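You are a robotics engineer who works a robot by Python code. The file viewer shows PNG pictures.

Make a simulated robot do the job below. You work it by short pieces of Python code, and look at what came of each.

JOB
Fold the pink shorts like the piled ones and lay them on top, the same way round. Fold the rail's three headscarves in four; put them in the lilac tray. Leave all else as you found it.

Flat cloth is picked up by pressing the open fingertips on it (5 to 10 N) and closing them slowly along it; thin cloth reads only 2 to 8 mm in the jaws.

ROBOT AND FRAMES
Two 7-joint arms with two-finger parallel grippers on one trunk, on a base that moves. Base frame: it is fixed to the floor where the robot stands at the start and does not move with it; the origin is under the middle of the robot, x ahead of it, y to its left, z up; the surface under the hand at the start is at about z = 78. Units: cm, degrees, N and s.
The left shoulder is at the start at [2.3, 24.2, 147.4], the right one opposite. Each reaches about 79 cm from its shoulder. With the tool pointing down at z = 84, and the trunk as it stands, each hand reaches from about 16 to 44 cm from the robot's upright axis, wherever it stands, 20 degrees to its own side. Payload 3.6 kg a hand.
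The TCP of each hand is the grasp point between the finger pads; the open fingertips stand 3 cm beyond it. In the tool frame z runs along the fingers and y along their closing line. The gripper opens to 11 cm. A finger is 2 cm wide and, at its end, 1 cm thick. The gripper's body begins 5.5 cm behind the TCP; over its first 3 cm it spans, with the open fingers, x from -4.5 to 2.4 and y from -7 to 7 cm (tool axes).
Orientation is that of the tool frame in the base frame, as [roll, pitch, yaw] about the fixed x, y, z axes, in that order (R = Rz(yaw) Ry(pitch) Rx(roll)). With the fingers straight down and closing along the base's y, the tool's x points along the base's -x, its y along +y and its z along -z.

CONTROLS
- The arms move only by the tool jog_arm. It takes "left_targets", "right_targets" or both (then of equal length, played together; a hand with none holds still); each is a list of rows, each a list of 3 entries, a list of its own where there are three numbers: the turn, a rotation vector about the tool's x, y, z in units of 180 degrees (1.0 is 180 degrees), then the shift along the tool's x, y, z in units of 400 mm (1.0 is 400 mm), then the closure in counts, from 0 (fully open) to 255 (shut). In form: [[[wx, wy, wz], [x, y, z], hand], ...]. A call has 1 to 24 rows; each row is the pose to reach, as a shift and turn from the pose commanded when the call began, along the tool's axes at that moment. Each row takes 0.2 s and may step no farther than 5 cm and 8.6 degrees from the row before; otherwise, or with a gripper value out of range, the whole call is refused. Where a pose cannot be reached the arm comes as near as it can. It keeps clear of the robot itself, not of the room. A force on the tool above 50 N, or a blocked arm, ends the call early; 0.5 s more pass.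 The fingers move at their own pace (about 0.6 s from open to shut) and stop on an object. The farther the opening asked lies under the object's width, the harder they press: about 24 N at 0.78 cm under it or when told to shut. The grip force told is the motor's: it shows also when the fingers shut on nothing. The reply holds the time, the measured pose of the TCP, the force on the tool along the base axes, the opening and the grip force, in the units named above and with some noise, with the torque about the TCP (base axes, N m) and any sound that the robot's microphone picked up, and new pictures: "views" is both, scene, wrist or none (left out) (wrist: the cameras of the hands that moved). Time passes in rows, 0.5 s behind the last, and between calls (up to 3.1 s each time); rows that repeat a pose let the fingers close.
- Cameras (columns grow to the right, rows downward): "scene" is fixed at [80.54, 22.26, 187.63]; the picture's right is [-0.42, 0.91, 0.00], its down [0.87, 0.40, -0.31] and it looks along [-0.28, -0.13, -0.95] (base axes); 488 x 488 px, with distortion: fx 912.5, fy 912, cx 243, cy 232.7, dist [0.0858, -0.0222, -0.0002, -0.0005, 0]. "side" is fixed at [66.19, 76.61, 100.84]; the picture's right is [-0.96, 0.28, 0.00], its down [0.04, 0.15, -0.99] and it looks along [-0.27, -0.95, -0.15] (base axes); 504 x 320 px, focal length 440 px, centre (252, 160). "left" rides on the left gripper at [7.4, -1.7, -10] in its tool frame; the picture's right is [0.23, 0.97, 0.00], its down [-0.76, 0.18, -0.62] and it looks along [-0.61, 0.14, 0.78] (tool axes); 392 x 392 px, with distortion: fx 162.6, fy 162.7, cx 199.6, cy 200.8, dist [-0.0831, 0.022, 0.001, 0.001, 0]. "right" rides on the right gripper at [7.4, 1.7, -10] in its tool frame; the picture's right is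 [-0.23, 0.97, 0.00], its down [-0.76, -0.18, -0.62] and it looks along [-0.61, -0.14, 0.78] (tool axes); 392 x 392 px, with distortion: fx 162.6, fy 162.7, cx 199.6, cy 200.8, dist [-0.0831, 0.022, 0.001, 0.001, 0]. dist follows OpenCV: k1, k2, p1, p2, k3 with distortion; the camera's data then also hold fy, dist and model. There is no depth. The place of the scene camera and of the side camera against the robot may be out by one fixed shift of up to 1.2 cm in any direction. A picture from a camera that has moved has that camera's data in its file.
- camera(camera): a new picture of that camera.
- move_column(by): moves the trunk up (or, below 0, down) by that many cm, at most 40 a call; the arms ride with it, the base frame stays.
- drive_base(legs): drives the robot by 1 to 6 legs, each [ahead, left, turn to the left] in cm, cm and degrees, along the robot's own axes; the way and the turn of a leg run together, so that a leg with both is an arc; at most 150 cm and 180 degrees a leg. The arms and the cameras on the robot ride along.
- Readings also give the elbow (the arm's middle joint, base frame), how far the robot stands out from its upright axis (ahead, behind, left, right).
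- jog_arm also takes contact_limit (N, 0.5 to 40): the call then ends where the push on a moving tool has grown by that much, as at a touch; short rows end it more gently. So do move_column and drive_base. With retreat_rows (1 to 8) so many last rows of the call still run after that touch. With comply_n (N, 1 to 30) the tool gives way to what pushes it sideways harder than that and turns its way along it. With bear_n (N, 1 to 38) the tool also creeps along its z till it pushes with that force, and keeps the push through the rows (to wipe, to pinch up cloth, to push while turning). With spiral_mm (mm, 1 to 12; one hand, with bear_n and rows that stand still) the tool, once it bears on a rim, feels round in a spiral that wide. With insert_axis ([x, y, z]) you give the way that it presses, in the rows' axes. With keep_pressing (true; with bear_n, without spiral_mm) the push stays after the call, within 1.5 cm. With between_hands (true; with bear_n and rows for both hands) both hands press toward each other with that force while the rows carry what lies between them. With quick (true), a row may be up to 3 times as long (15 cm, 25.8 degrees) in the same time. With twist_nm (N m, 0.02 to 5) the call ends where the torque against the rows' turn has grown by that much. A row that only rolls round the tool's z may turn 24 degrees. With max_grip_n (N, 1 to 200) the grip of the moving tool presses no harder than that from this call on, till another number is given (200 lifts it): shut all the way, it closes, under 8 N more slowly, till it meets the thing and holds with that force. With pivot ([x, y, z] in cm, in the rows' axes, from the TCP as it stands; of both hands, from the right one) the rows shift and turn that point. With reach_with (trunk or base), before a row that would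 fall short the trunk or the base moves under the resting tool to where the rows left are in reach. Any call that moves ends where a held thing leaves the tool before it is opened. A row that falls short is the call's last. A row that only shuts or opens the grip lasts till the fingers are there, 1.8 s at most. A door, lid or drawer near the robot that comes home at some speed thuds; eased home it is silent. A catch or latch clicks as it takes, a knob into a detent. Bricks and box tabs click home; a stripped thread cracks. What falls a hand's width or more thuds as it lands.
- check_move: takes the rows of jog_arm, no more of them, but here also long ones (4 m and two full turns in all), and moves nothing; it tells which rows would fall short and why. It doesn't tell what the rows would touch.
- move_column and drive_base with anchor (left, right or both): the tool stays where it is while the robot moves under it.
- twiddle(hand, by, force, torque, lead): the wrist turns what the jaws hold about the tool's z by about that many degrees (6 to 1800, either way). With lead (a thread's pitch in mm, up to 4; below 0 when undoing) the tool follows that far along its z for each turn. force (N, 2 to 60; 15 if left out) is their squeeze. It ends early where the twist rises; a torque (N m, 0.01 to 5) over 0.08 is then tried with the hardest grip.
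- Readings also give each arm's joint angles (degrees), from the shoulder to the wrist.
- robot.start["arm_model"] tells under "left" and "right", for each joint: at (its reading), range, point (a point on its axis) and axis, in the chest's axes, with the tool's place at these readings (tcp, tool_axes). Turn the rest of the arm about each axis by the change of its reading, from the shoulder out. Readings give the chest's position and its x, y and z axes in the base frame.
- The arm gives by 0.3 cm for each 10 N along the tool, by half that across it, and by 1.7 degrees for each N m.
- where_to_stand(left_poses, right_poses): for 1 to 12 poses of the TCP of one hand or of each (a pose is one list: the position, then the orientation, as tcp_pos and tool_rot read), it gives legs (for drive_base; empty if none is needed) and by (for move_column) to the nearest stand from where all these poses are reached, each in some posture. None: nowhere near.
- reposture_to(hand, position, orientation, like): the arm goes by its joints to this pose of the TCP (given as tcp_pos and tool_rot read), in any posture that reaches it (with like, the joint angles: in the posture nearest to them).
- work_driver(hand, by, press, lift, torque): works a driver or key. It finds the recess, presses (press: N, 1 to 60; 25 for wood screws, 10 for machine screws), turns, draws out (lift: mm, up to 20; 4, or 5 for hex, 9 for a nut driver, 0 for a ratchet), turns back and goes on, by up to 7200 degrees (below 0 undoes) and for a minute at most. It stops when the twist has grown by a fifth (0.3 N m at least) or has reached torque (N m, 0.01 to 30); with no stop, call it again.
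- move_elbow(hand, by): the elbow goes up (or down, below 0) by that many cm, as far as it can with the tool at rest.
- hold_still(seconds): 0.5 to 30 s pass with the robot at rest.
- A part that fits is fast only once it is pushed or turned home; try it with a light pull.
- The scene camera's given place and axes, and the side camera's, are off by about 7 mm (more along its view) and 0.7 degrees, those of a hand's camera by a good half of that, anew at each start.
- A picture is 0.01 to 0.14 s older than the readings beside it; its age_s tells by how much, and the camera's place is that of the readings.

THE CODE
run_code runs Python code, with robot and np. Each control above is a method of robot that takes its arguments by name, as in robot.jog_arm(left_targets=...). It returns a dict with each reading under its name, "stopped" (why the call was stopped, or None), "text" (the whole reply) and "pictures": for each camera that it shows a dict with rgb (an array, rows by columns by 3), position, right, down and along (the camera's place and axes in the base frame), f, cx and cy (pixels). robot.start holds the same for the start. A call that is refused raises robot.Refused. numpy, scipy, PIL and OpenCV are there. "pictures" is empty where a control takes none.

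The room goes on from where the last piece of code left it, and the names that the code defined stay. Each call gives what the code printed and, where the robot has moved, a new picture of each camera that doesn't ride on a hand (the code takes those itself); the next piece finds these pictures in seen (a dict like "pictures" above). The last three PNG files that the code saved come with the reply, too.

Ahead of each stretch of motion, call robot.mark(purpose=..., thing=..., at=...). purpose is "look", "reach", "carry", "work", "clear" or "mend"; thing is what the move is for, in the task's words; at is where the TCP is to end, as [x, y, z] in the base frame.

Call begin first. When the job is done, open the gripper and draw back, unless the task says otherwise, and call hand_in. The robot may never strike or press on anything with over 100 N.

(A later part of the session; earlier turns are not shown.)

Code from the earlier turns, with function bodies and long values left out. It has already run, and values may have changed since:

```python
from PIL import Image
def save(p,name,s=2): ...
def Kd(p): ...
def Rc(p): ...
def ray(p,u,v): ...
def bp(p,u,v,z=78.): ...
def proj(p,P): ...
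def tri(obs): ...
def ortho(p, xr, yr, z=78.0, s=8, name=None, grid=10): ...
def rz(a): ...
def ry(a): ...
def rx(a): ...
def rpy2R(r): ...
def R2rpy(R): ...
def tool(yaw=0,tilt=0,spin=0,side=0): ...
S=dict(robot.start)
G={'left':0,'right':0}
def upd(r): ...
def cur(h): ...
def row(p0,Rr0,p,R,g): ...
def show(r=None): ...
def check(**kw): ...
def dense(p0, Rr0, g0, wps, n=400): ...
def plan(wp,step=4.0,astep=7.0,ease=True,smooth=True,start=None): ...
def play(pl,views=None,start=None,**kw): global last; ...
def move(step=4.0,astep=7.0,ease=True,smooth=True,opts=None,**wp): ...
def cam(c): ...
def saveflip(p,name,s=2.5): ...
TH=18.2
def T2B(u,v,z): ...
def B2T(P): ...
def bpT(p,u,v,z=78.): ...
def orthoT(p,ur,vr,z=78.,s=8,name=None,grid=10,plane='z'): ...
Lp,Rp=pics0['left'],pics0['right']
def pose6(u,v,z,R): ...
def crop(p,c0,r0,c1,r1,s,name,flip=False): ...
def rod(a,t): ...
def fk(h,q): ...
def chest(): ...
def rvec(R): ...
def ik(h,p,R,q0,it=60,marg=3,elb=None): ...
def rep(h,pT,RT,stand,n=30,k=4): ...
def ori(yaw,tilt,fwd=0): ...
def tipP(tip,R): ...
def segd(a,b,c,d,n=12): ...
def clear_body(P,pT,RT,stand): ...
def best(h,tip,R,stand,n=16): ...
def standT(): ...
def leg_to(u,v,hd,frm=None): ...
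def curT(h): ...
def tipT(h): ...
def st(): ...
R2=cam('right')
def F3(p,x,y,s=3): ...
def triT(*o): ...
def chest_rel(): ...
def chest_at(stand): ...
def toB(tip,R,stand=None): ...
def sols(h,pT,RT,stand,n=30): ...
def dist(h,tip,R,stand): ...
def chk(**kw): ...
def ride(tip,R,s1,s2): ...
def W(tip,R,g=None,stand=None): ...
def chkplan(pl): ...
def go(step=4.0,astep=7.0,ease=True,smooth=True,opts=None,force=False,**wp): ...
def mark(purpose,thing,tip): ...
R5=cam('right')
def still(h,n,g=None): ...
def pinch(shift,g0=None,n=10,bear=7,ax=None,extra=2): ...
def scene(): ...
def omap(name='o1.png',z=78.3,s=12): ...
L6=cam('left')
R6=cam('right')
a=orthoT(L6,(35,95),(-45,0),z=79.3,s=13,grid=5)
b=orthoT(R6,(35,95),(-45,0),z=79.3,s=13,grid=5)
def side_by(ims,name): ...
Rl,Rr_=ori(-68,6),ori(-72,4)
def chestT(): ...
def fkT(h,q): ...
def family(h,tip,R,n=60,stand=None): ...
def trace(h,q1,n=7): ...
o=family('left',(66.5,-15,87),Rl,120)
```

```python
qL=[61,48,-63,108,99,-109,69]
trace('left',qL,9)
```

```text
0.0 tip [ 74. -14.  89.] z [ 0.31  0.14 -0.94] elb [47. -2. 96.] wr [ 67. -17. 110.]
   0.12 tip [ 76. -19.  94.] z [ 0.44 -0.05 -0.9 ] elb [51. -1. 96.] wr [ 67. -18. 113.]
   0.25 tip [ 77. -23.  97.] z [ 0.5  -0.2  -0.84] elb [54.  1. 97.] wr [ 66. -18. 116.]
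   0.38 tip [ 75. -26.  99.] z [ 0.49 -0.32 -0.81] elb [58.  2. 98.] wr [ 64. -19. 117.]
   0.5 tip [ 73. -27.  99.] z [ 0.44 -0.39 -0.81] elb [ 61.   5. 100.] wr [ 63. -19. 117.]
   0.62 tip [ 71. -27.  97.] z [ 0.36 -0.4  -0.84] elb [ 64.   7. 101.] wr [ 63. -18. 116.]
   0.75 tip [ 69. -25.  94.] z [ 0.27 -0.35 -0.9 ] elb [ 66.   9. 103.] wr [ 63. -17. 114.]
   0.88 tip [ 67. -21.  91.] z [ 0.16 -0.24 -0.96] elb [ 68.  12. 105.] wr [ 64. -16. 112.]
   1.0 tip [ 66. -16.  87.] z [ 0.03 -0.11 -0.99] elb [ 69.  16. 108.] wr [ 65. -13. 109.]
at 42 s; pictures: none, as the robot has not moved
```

```python
def repos(h,tip,R,like):
    p,Rb=toB(tip,R)
    return upd(robot.reposture_to(hand=h,position=[float(a) for a in p],orientation=[float(a) for a in R2rpy(Rb)],like=[float(a) for a in like]))
repos('left',(66.5,-15,87),Rl,qL); st()
go(step=3,left=[W((66.3,-15.2,83.5),Rl,50),W((66,-15.3,79.1),Rl)],right=[W((48.5,-25,84),Rr_,90),W((48.5,-24.3,79.1),Rr_)]); st()
L6=cam('left'); saveflip(L6,'l.png',2); R6=cam('right'); saveflip(R6,'r.png',2)
print(chk(left=[((68.5,-22,78.9),Rl),((71.5,-30,78.9),Rl),((71,-30,84),Rl)],right=[((49.5,-31,78.9),Rr_),((50.5,-38,78.9),Rr_),((50.5,-37,84),Rr_)]))
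```

```text
t 44.4 stopped None stand [ 17.8   5.9 -49.9] zc 120.42 out [59.0, 30.0, 53.0, 32.0]
  left tip [ 66.5 -15.   87.1] z [ 0.04 -0.1  -0.99] y [0.93 0.37 0.  ] F [0.0, -0.4, -0.1] open 4.58 gf 0.1 elb [ 69.  16. 108.] q [62, 49, -64, 108, 98, -108, 70]
  right tip [ 48.  -32.5  82.5] z [-0.04  0.26 -0.97] y [ 0.99  0.16 -0.  ] F [-0.6, 0.2, 0.2] open 5.19 gf 0.1 elb [ 23. -39. 117.] q [94, 5, -119, 65, -84, 75, -120]
t 47.0 stopped None stand [ 17.8   5.9 -49.9] zc 120.41 out [52.0, 30.0, 52.0, 30.0]
  left tip [ 65.9 -15.3  79. ] z [ 0.04 -0.09 -0.99] y [ 0.93  0.37 -0.  ] F [0.0, -0.2, 0.2] open 8.86 gf 0.0 elb [ 67.  16. 104.] q [53, 45, -65, 100, 86, -98, 62]
  right tip [ 48.5 -24.4  79.1] z [ 0.03 -0.07 -1.  ] y [0.95 0.31 0.  ] F [0.2, 0.0, 0.1] open 7.2 gf 0.1 elb [ 28. -34. 119.] q [98, -8, -129, 82, -105, 62, -85]
every row is in reach
at 47 s; pictures: scene, side, l.png, r.png
```

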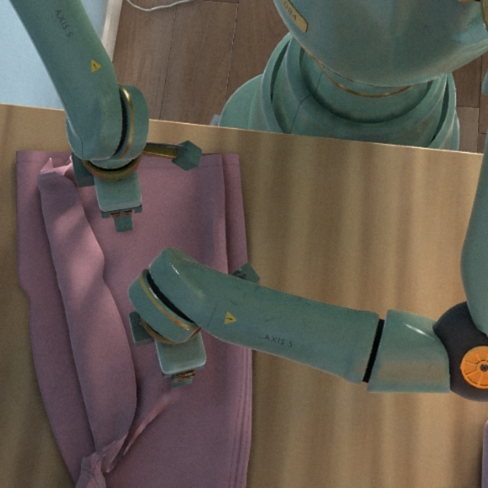

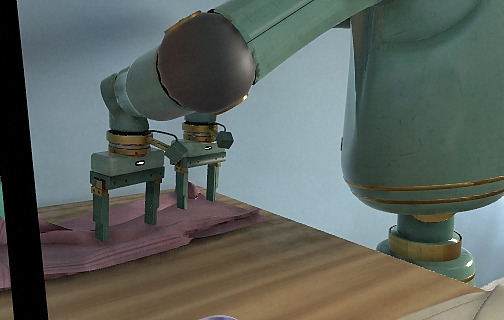

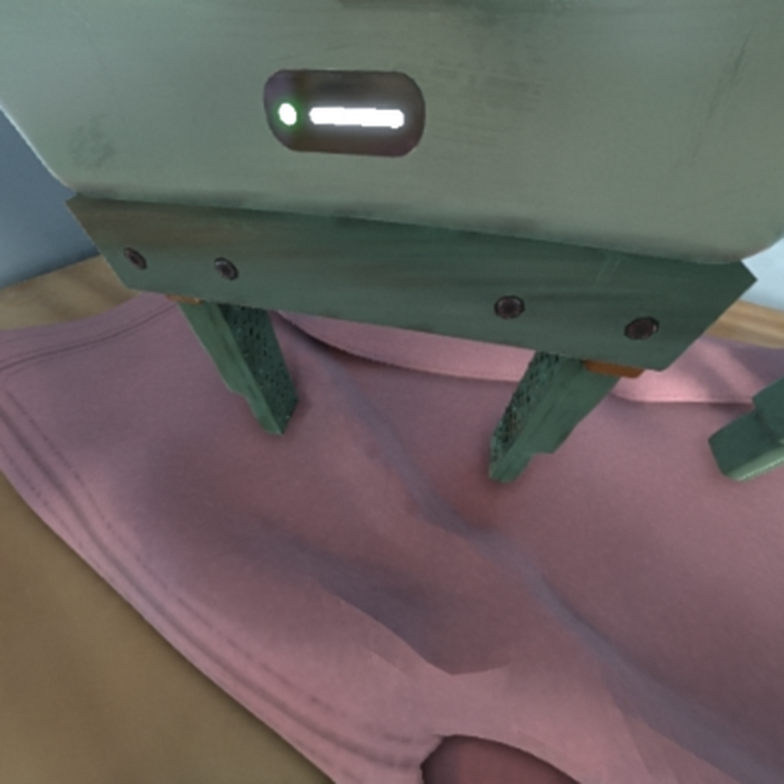

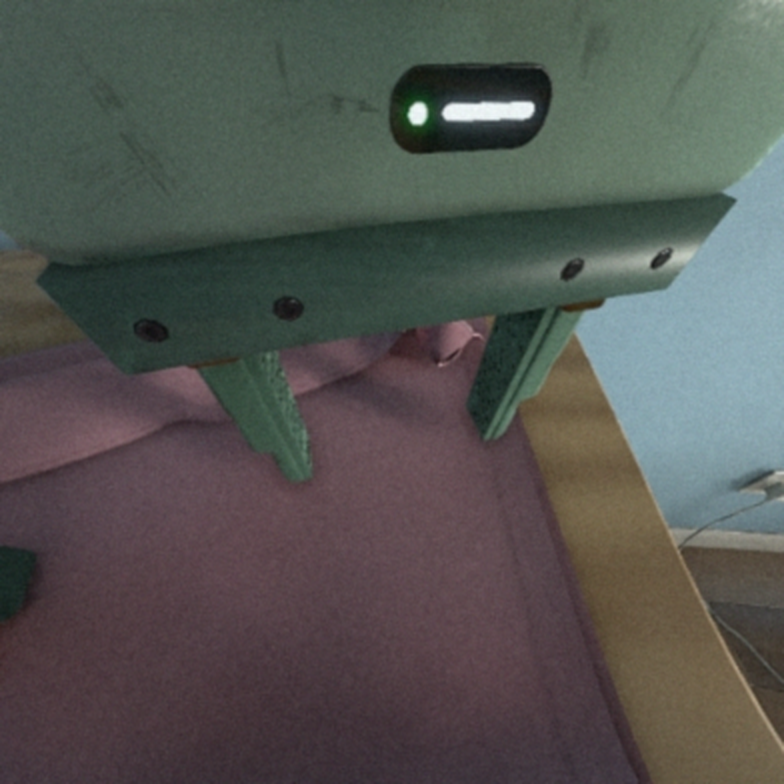

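```python
Rr2=ori(-78,8)
go(step=1.8,left=[W((68.3,-22,79.0),Rl),W((71,-30,79.0),Rl)],right=[W((49.2,-31,79.0),ori(-75,6)),W((49.5,-37.3,79.0),Rr2)]); st()
sc1=omap(); L6=cam('left'); saveflip(L6,'l.png',2); R6=cam('right'); saveflip(R6,'r.png',2)
```

```text
t 50.2 stopped None stand [ 17.8   5.9 -49.9] zc 120.33 out [66.0, 30.0, 38.0, 31.0]
  left tip [ 71.1 -30.   79. ] z [ 0.04 -0.09 -0.99] y [ 0.93  0.37 -0.  ] F [-0.1, 0.3, 0.4] open 8.86 gf 0.0 elb [ 63.  -0. 106.] q [67, 16, -63, 51, 84, -94, 40]
  right tip [ 49.5 -37.3  78.9] z [ 0.02 -0.13 -0.99] y [ 0.98  0.21 -0.  ] F [-0.4, 0.5, 0.9] open 7.12 gf 0.1 elb [ 25. -37. 117.] q [95, 0, -128, 67, -103, 65, -101]
at 50 s; pictures: scene, side, o1.png, l.png, r.png
```

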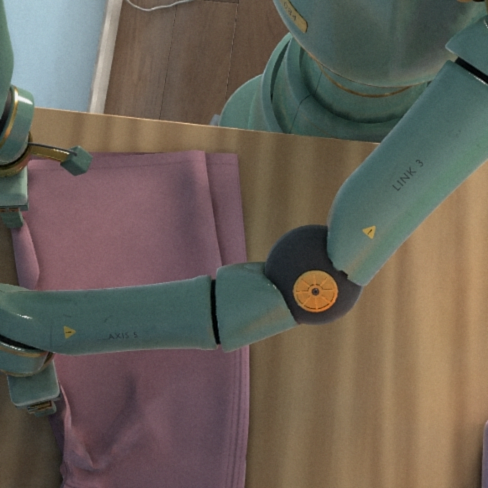

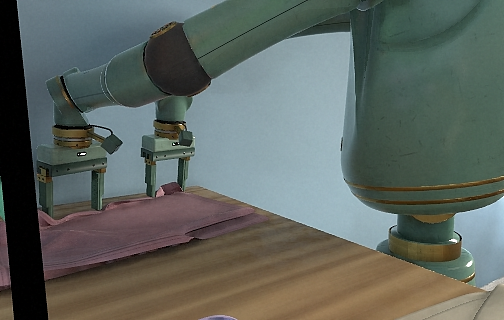

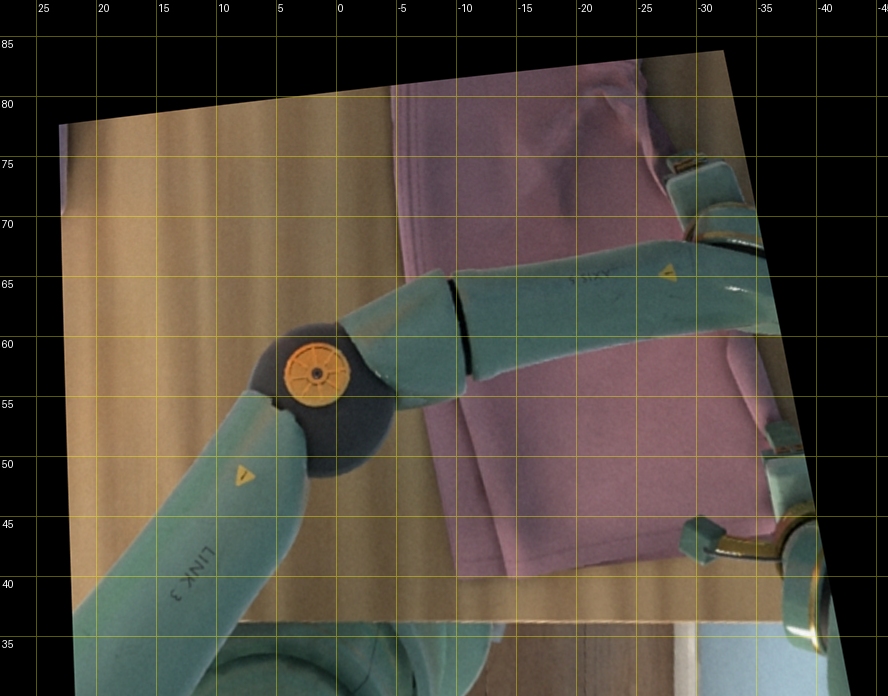

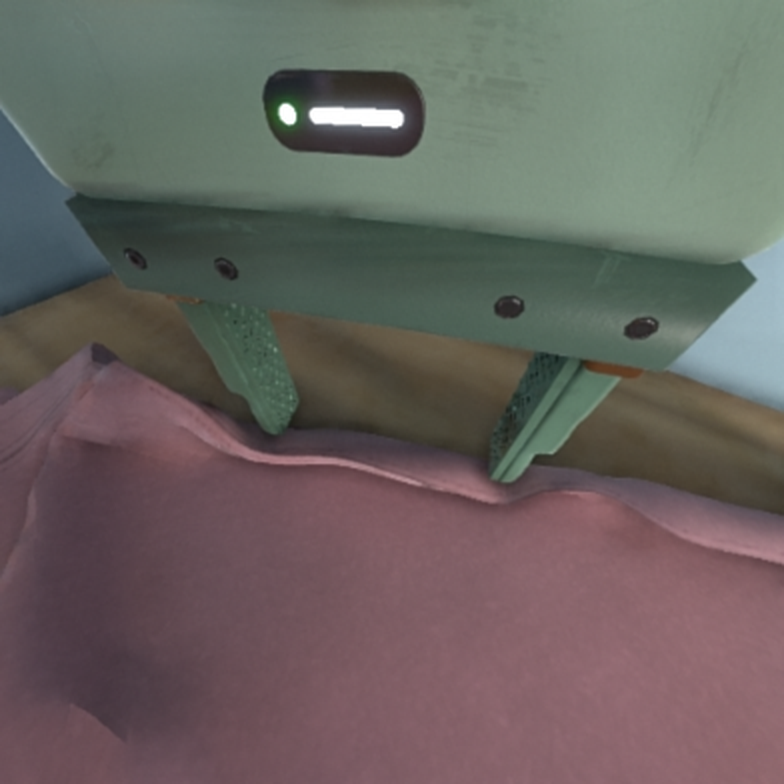

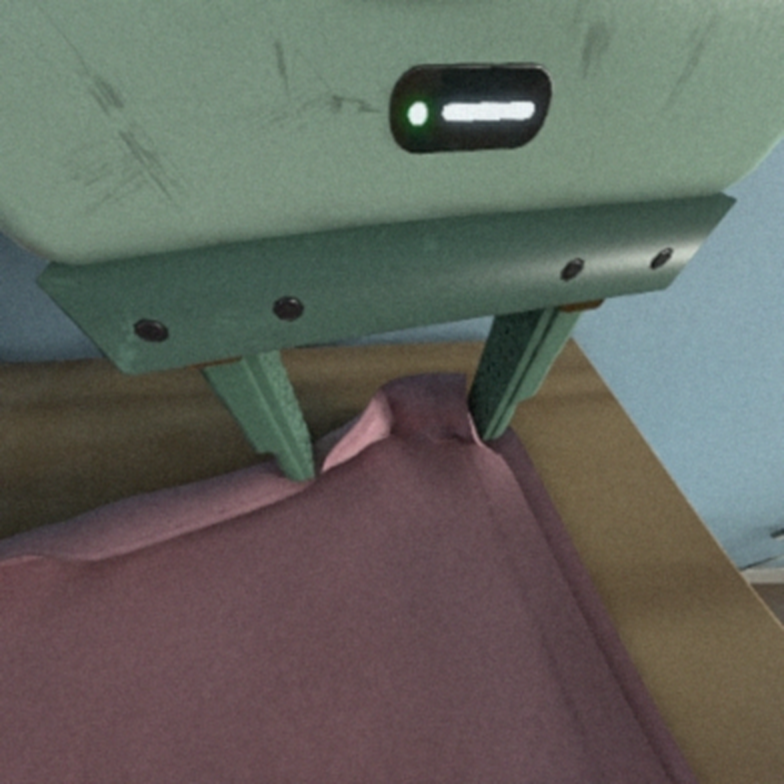

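```python
go(step=2.5,left=[W((72,-33,79.2),ori(-68,10)),W((71,-33,84),ori(-70,10)),W((64,-12,90),ori(-84,3),110)],right=[W((49.7,-38.6,79.3),ori(-80,12)),W((49.5,-38,84),ori(-80,12)),W((52,-29,89),ori(-84,6),110)]); st()
sc1=omap(); L6=cam('left'); saveflip(L6,'l.png',2); R6=cam('right'); saveflip(R6,'r.png',2)
```

```text
t 53.4 stopped None stand [ 17.8   5.9 -49.9] zc 120.33 out [53.0, 30.0, 55.0, 30.0]
  left tip [ 64.  -11.9  89.9] z [ 0.01 -0.06 -1.  ] y [0.99 0.11 0.  ] F [-0.1, 0.0, -0.1] open 6.26 gf 0.1 elb [ 70.  18. 110.] q [64, 53, -64, 116, 108, -115, 62]
  right tip [ 51.9 -28.9  89.1] z [ 0.02 -0.11 -0.99] y [0.99 0.1  0.01] F [0.2, 0.1, 0.1] open 6.22 gf 0.1 elb [ 27. -35. 124.] q [107, -5, -121, 78, -100, 75, -89]
at 53 s; pictures: scene, side, o1.png, l.png, r.png
```

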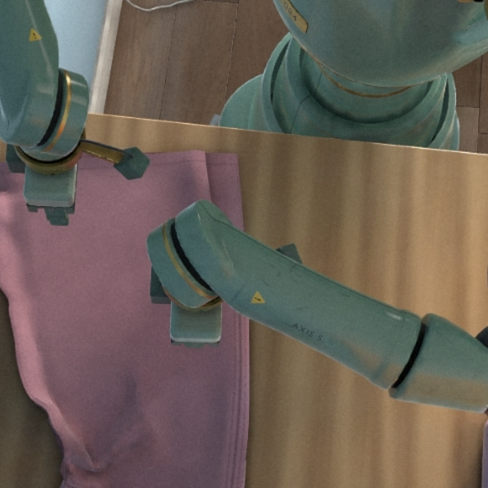

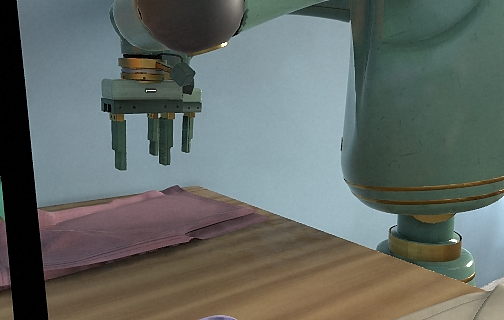

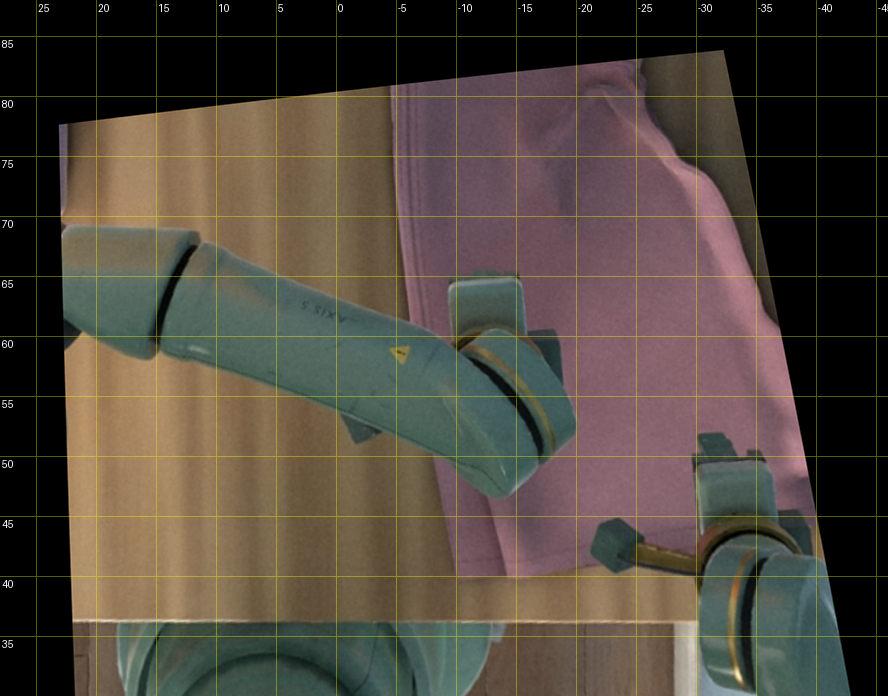

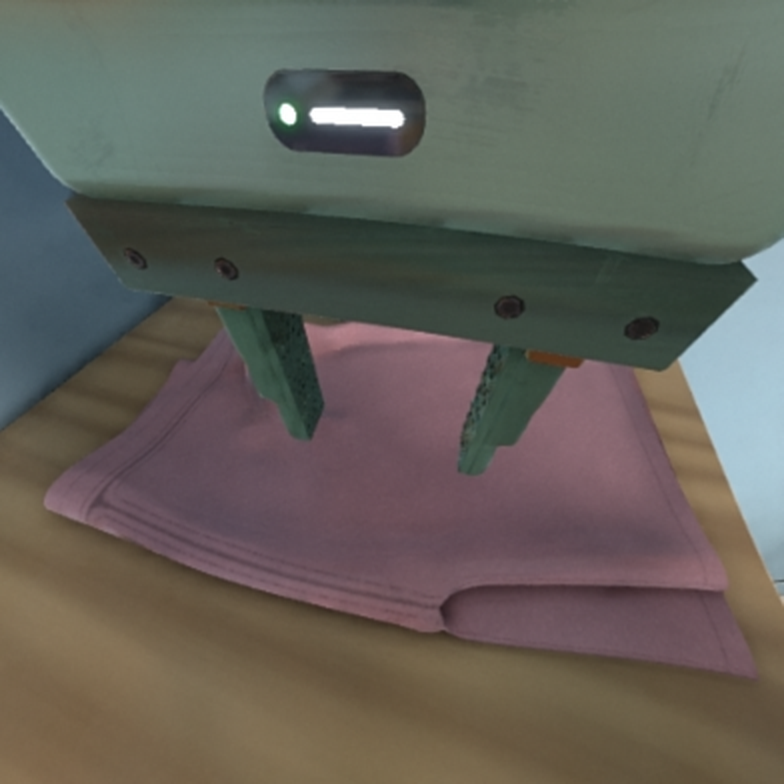

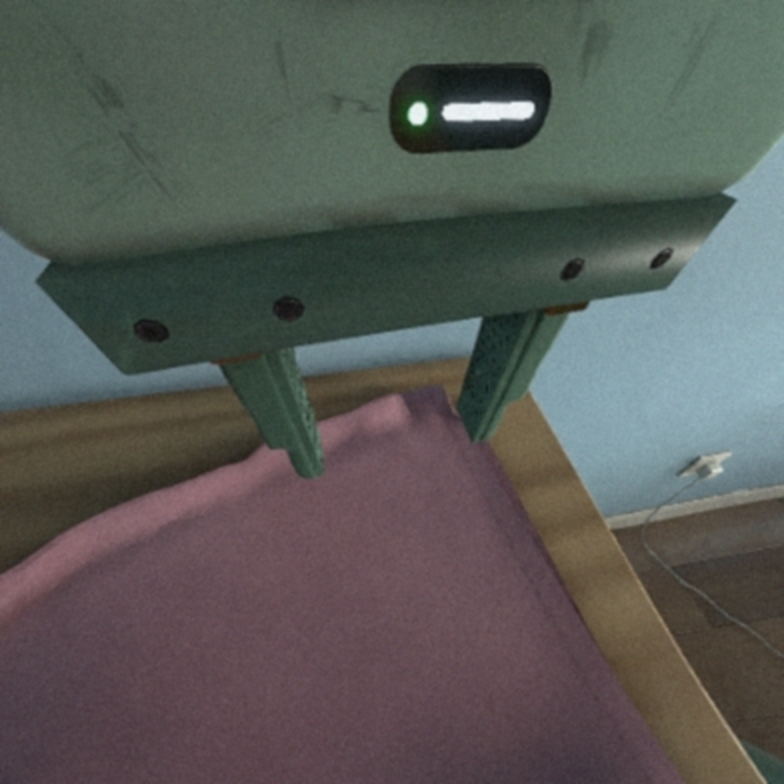

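```python
a=orthoT(L6,(35,95),(-47,2),z=78.6,s=12,grid=5); b=orthoT(R6,(35,95),(-47,2),z=78.8,s=12,grid=5)
side_by([a,b],'o1.png')
crop(cam('side'),0,150,300,320,3.5,'s.png')
```

```text
at 53 s; pictures: o1.png, s.png
```

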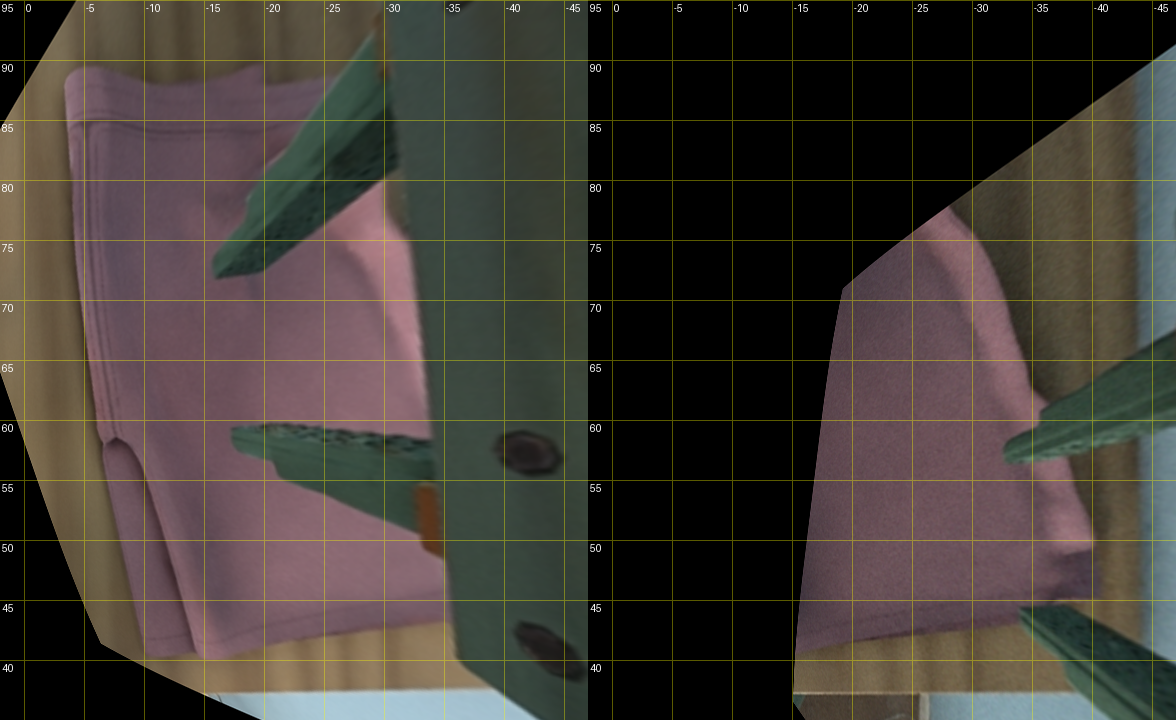

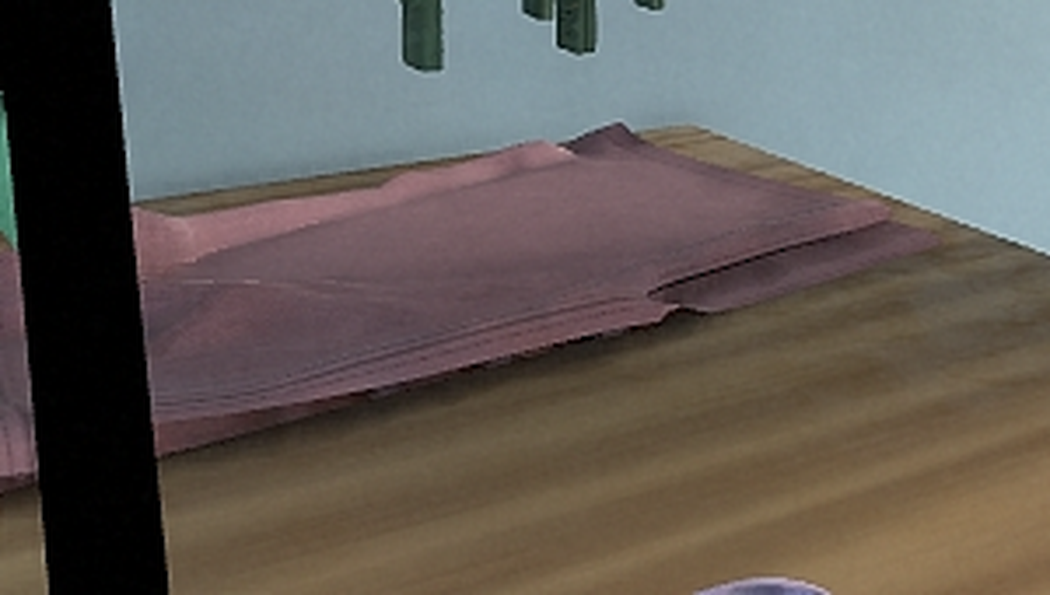

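```python
side_by([orthoT(p,(-90,40),(-50,90),z=0,s=3,grid=20) for p in (R2,R5,Lp)],'o1.png')
PA=5.4
ea=np.array([np.cos(np.radians(PA)),np.sin(np.radians(PA)),0]); el=np.array([np.sin(np.radians(PA)),-np.cos(np.radians(PA)),0]); O=np.array([58.3,-6.3,0])
pl_=O+3*ea+4.3*el; pr_=O+3*ea+23.7*el; print(pl_,pr_)
Rp_=ori(-90+PA,0)
def at(p,z,du=0,dv=0): return (p[0]+du,p[1]+dv,z)
for S3 in [(1,44,0),(-1,44,0),(1,44,-15)]:
  print(S3,chk(left=[(at(pl_,84),Rp_),(at(pl_,78),Rp_),(at(pl_,95,-2,2),ori(-90+PA,0,8)),(at(pl_,108,-4,6),ori(-90+PA,0,20)),((65,53.5,108),ori(-90,0,25),S3),((55,53.5,96),ori(-90,0,40),S3),((41,53.5,84),ori(-90,0,55),S3),((36,53.5,88),ori(-90,0,55),S3)],
          right=[(at(pr_,84),Rp_),(at(pr_,78),Rp_),(at(pr_,95,-2,2),ori(-90+PA,0,8)),(at(pr_,108,-4,6),ori(-90+PA,0,20)),((65,34.1,108),ori(-90,0,25),S3),((55,34.1,96),ori(-90,0,40),S3),((41,34.1,84),ori(-90,0,55),S3),((36,34.1,88),ori(-90,0,55),S3)]))
print(dist('right',at(pr_,78),Rp_,standT()),dist('left',at(pl_,78),Rp_,standT()))
```

```text
[ 61.69135164 -10.29859151   0.        ] [ 63.51705292 -29.61249362   0.        ]
(1, 44, 0) left hand would fall short: row 8 (row 8: the arm would meet the robot's body; short by 4.3 cm and 0.0 degrees; the last pose is in reach with the trunk moved by 10.0 cm; with reach_with the robot looks for a place from which the rows are in reach)
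right hand would fall short: row 1, 2, 3, 7, 8 (row 1: joint 2 at its end (1 is at the shoulder); short by 3.7 cm and 2.0 degrees; the last pose is in reach with the trunk moved by 10.0 cm; with reach_with the robot looks for a place from which the rows are in reach)
(-1, 44, 0) left hand would fall short: row 8 (row 8: the arm would meet the robot's body; short by 2.5 cm and 0.0 degrees; the last pose is in reach with the trunk moved by 5.0 cm; with reach_with the robot looks for a place from which the rows are in reach)
right hand would fall short: row 1, 2, 3, 7, 8 (row 1: joint 2 at its end (1 is at the shoulder); short by 3.7 cm and 2.0 degrees; the last pose is in reach with the trunk moved by 5.0 cm; with reach_with the robot looks for a place from which the rows are in reach)
(1, 44, -15) left hand would fall short: row 8 (row 8: the arm would meet the robot's body; short by 4.1 cm and 0.0 degrees; the last pose is in reach with the trunk moved by 10.0 cm; with reach_with the robot looks for a place from which the rows are in reach)
right hand would fall short: row 1, 2, 3, 7, 8 (row 1: joint 2 at its end (1 is at the shoulder); short by 3.7 cm and 2.0 degrees; the last pose is in reach with the trunk moved by 5.0 cm; with reach_with the robot looks for a place from which the rows are in reach)
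65.12403170478203 39.56346670173285
at 53 s; pictures: scene, side, o1.png
```

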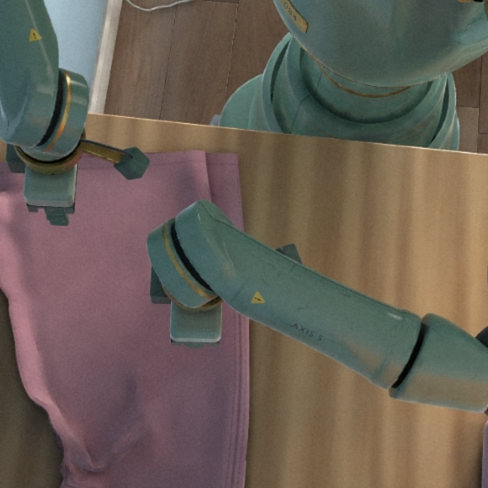

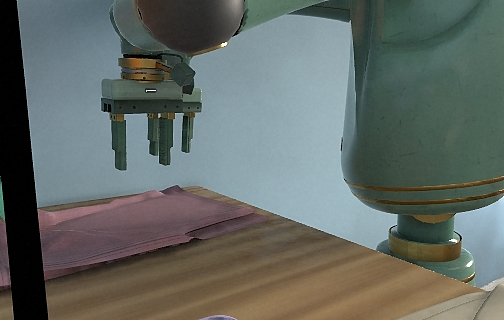

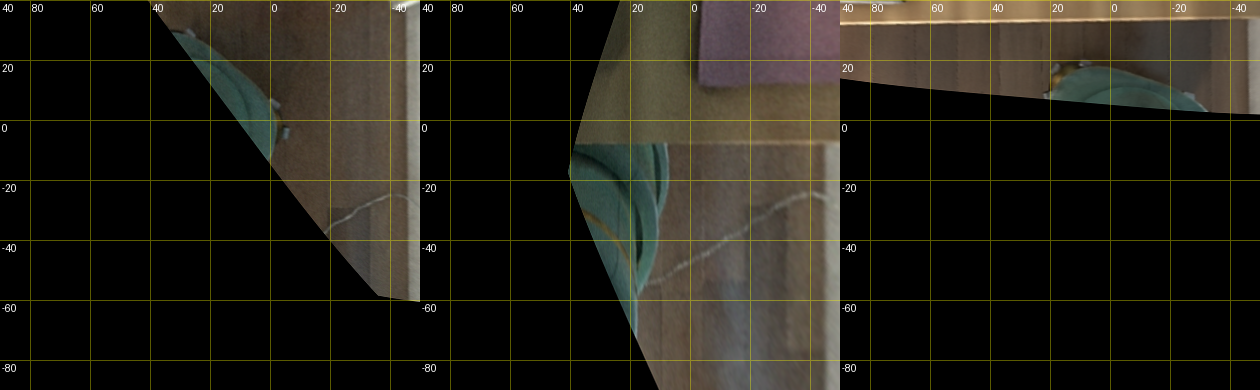

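```python
s0=standT()
for hd in (-35,-30,-26):
    s=(s0[0],s0[1],hd)
    print(hd,round(dist('right',at(pr_,78),Rp_,s),1),chk(left=[(at(pl_,85),Rp_,s),(at(pl_,77.8),Rp_,s),(at(pl_,98,-2,2),ori(-90+PA,0,10),s)],right=[(at(pr_,85),Rp_,s),(at(pr_,77.8),Rp_,s),(at(pr_,98,-2,2),ori(-90+PA,0,10),s)]))
print(chk(left=[(at(pl_,85),Rp_)],right=[((57,-29.6,85),Rp_)]))
```

```text
-35 59.2 every row is in reach
-30 57.1 every row is in reach
-26 55.5 every row is in reach
every row is in reach
at 53 s; pictures: scene, side
```

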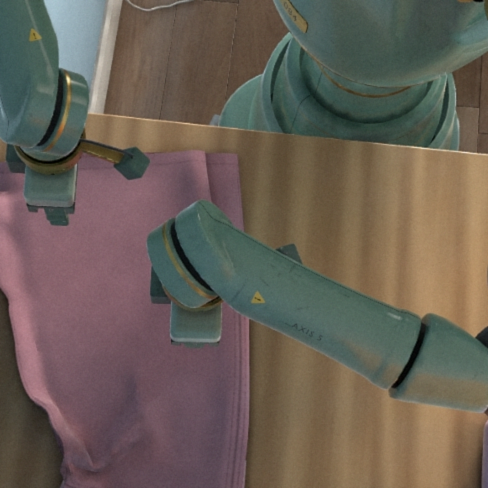

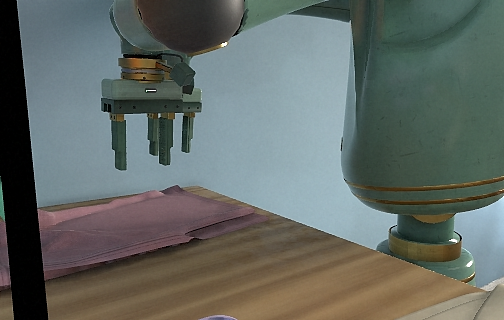

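```python
mark('reach','pink shorts',at(pr_,81.5))
go(left=[W(at(pl_,84),Rp_,81)],right=[W((57.5,-29.6,84),Rp_,81)]); st()
r=upd(robot.drive_base(legs=[[0,0,19.]],anchor='both')); st()
go(step=3,left=[W(at(pl_,82.5),Rp_),W(at(pl_,80.2),Rp_)],right=[W(at(pr_,82.5,-1),Rp_),W(at(pr_,80.2),Rp_)]); st()
L6=cam('left'); saveflip(L6,'l.png',2); R6=cam('right'); saveflip(R6,'r.png',2)
```

```text
t 54.7 stopped None stand [ 17.8   5.9 -49.9] zc 120.33 out [59.0, 30.0, 54.0, 31.0]
  left tip [ 61.7 -10.3  84. ] z [-0.  0. -1.] y [ 1.    0.09 -0.  ] F [-0.1, -0.2, 0.1] open 7.56 gf 0.1 elb [ 69.  18. 107.] q [57, 51, -67, 116, 100, -111, 61]
  right tip [ 57.5 -29.6  84. ] z [-0.  0. -1.] y [ 1.    0.09 -0.  ] F [0.3, 0.0, -0.2] open 7.52 gf 0.1 elb [ 31. -30. 116.] q [93, -16, -121, 43, -93, 79, -112]
t 58.1 stopped None stand [ 17.4   6.  -30.3] zc 120.39 out [59.0, 29.0, 41.0, 38.0]
  left tip [62.  -9.4 84. ] z [-0.  0. -1.] y [0.99 0.11 0.  ] F [0.1, 0.0, 0.3] open 7.56 gf 0.1 elb [ 63.  19. 105.] q [64, 23, -72, 96, 100, -118, 52]
  right tip [ 58.2 -28.9  84. ] z [-0.  0. -1.] y [ 0.99  0.11 -0.  ] F [-0.2, 0.3, 0.0] open 7.52 gf 0.0 elb [ 35. -39. 120.] q [101, 15, -124, 79, -98, 69, -86]
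t 60.1 stopped None stand [ 17.4   6.  -30.3] zc 120.39 out [64.0, 29.0, 40.0, 32.0]
  left tip [ 61.7 -10.3  80.2] z [-0.  0. -1.] y [ 1.    0.09 -0.  ] F [-0.1, 0.1, 0.3] open 7.56 gf 0.1 elb [ 61.  19. 103.] q [61, 21, -72, 90, 93, -113, 46]
  right tip [ 63.5 -29.6  80.2] z [ 0. -0. -1.] y [1.   0.09 0.  ] F [-0.3, 0.0, 0.0] open 7.52 gf 0.1 elb [ 38. -34. 116.] q [92, 5, -122, 54, -94, 71, -99]
at 60 s; pictures: scene, side, l.png, r.png
```

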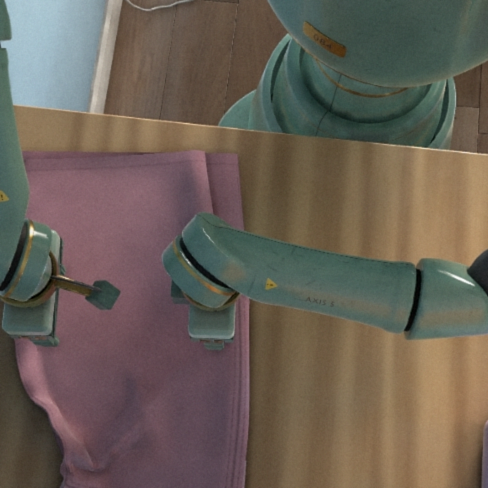

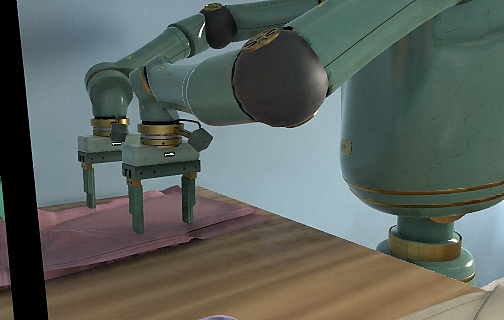

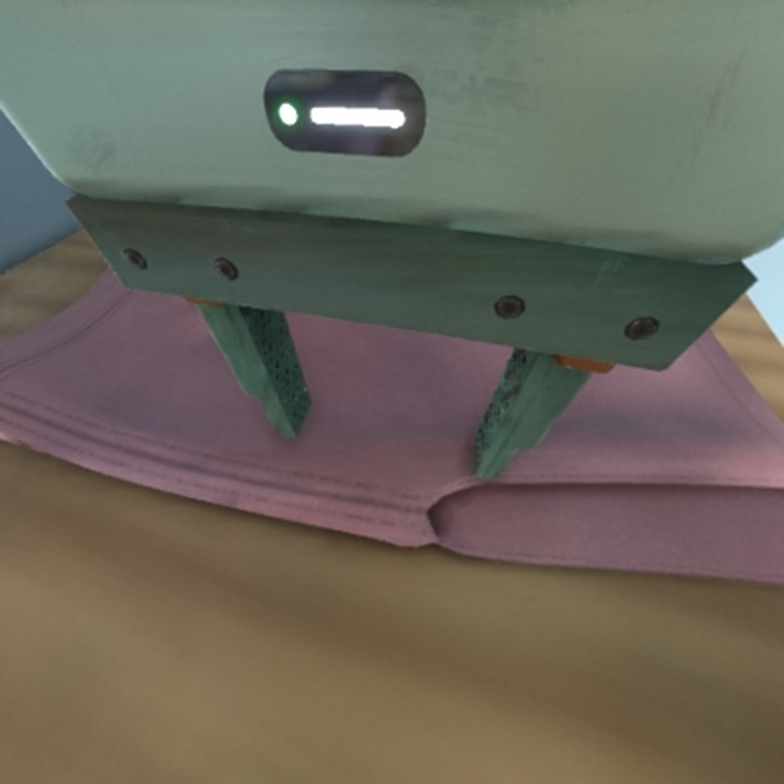

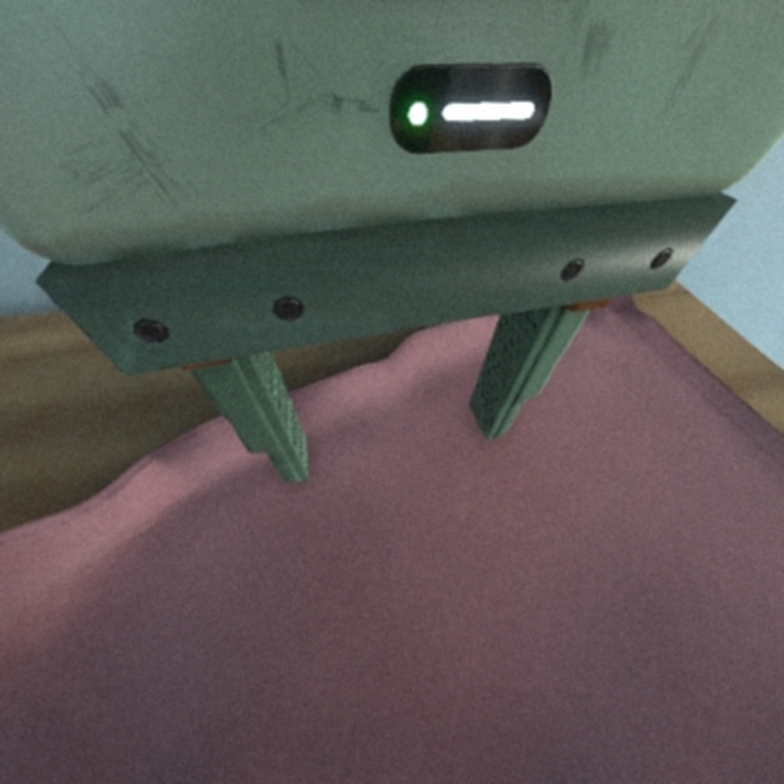

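```python
def press(hs,n=7,bear=7,dz=0.8,ax=None):
    kw=dict(bear_n=bear)
    if ax is not None: kw['insert_axis']=ax
    a={}
    for h in hs:
        R=curT(h)[1]; d=R.T@np.array([0,0,-1.])
        a[h+'_targets']=[[[0,0,0],[float(x) for x in d*dz/40],G[h]]]*n
    return upd(robot.jog_arm(**a,**kw))
mark('work','pink shorts',at(pr_,81.5))
press(['left','right'],n=8,bear=8,dz=0.8); st()
if min(S['left_wrist_force'][2],S['right_wrist_force'][2])>4.5:
    pinch({'left':(0,0,0),'right':(0,0,0)},n=13,bear=8); st()
L6=cam('left'); saveflip(L6,'l.png',2); R6=cam('right'); saveflip(R6,'r.png',2); crop(cam('side'),0,150,300,320,3.5,'s.png')
```

```text
t 61.9 stopped None stand [ 17.4   6.  -30.3] zc 120.4 out [64.0, 29.0, 39.0, 32.0]
  left tip [ 61.6 -10.3  78.1] z [ 0.  0. -1.] y [1.   0.09 0.  ] F [-0.2, 1.9, 8.8] open 7.54 gf 0.1 elb [ 60.  18. 102.] q [58, 20, -73, 88, 89, -110, 43]
  right tip [ 63.5 -29.6  78.2] z [ 0. -0. -1.] y [ 1.    0.09 -0.  ] F [0.0, -1.5, 7.8] open 7.52 gf 0.5 elb [ 38. -33. 114.] q [89, 3, -122, 49, -94, 70, -101]
t 65.8 stopped None stand [ 17.4   6.  -30.3] zc 120.39 out [64.0, 29.0, 39.0, 32.0]
  left tip [ 61.6 -10.3  78.1] z [ 0. -0. -1.] y [1.   0.09 0.  ] F [0.1, -1.0, 7.4] open 1.09 gf 21.9 elb [ 60.  19. 102.] q [58, 20, -73, 88, 89, -110, 43]
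  right tip [ 63.5 -29.6  78.2] z [-0.  0. -1.] y [ 1.    0.09 -0.  ] F [0.8, 0.8, 7.2] open 1.05 gf 23.8 elb [ 38. -33. 114.] q [89, 3, -122, 49, -94, 70, -101]
at 66 s; pictures: scene, side, l.png, r.png, s.png
```

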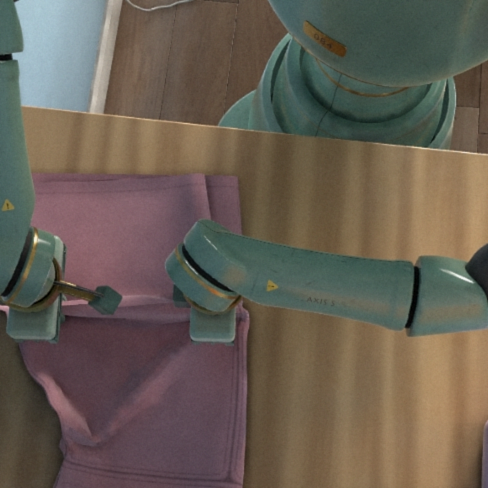

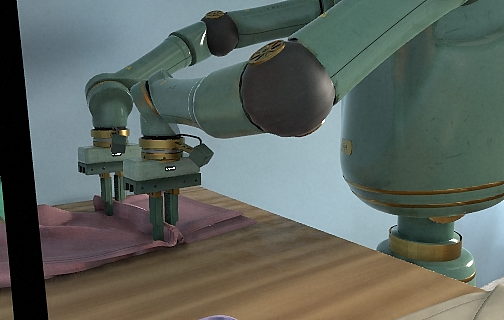

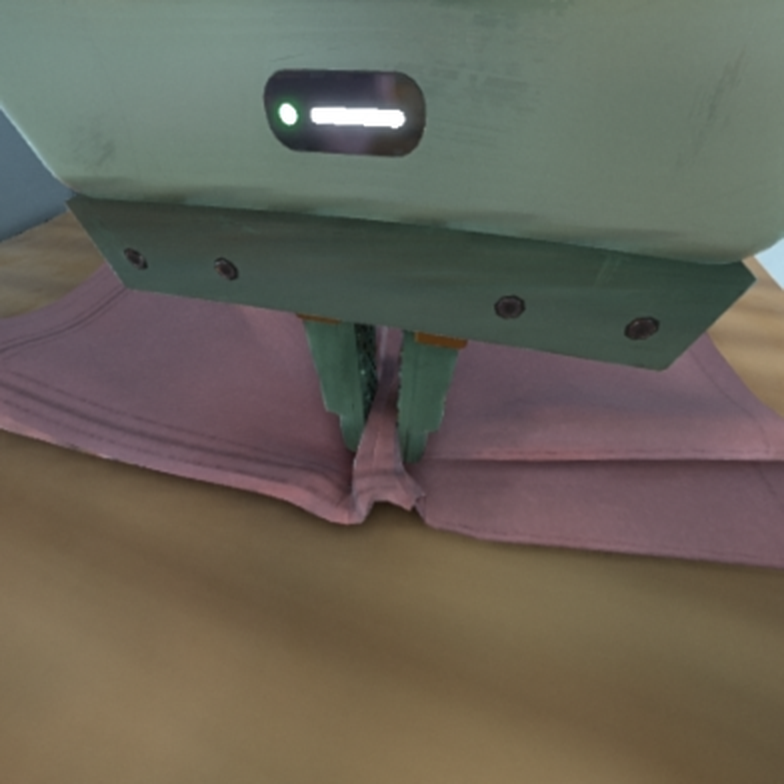

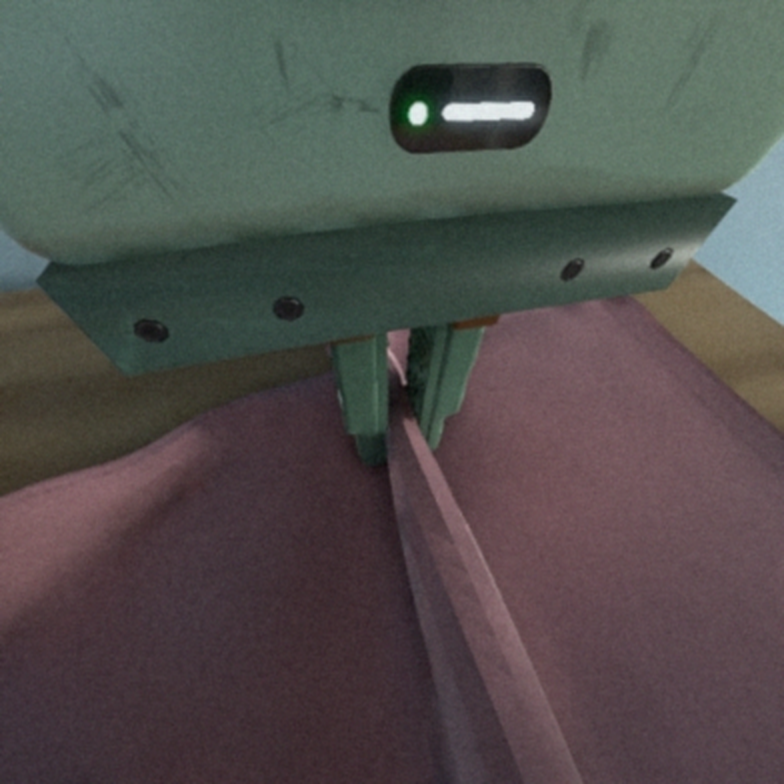

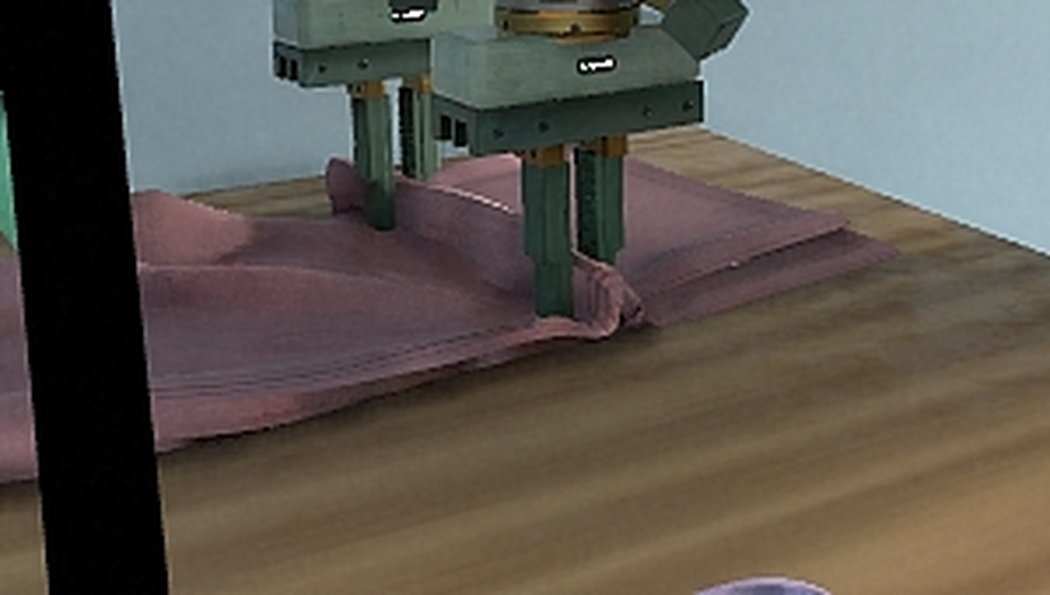

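```python
mark('carry','pink shorts',(41,34,86))
go(step=2.5,left=[W(at(pl_,84),Rp_),W(at(pl_,93,-1.5,1.5),ori(-90+PA,0,4))],right=[W(at(pr_,84),Rp_),W(at(pr_,93,-1.5,1.5),ori(-90+PA,0,4))]); st()
L6=cam('left'); saveflip(L6,'l.png',2); R6=cam('right'); saveflip(R6,'r.png',2); crop(cam('side'),0,80,330,320,3,'s.png')
```

```text
t 67.8 stopped None stand [ 17.4   6.  -30.3] zc 120.43 out [61.0, 29.0, 41.0, 37.0]
  left tip [60.2 -8.8 92.6] z [ 0.07  0.   -1.  ] y [0.99 0.1  0.07] F [0.7, -0.8, -1.0] open 1.05 gf 21.6 elb [ 65.  19. 111.] q [77, 25, -76, 107, 114, -126, 68]
  right tip [ 62.  -28.1  92.6] z [ 0.07 -0.   -1.  ] y [0.99 0.09 0.07] F [0.0, 1.2, -0.7] open 1.05 gf 24.0 elb [ 35. -38. 125.] q [109, 14, -119, 78, -95, 75, -88]
at 68 s; pictures: scene, side, l.png, r.png, s.png
```

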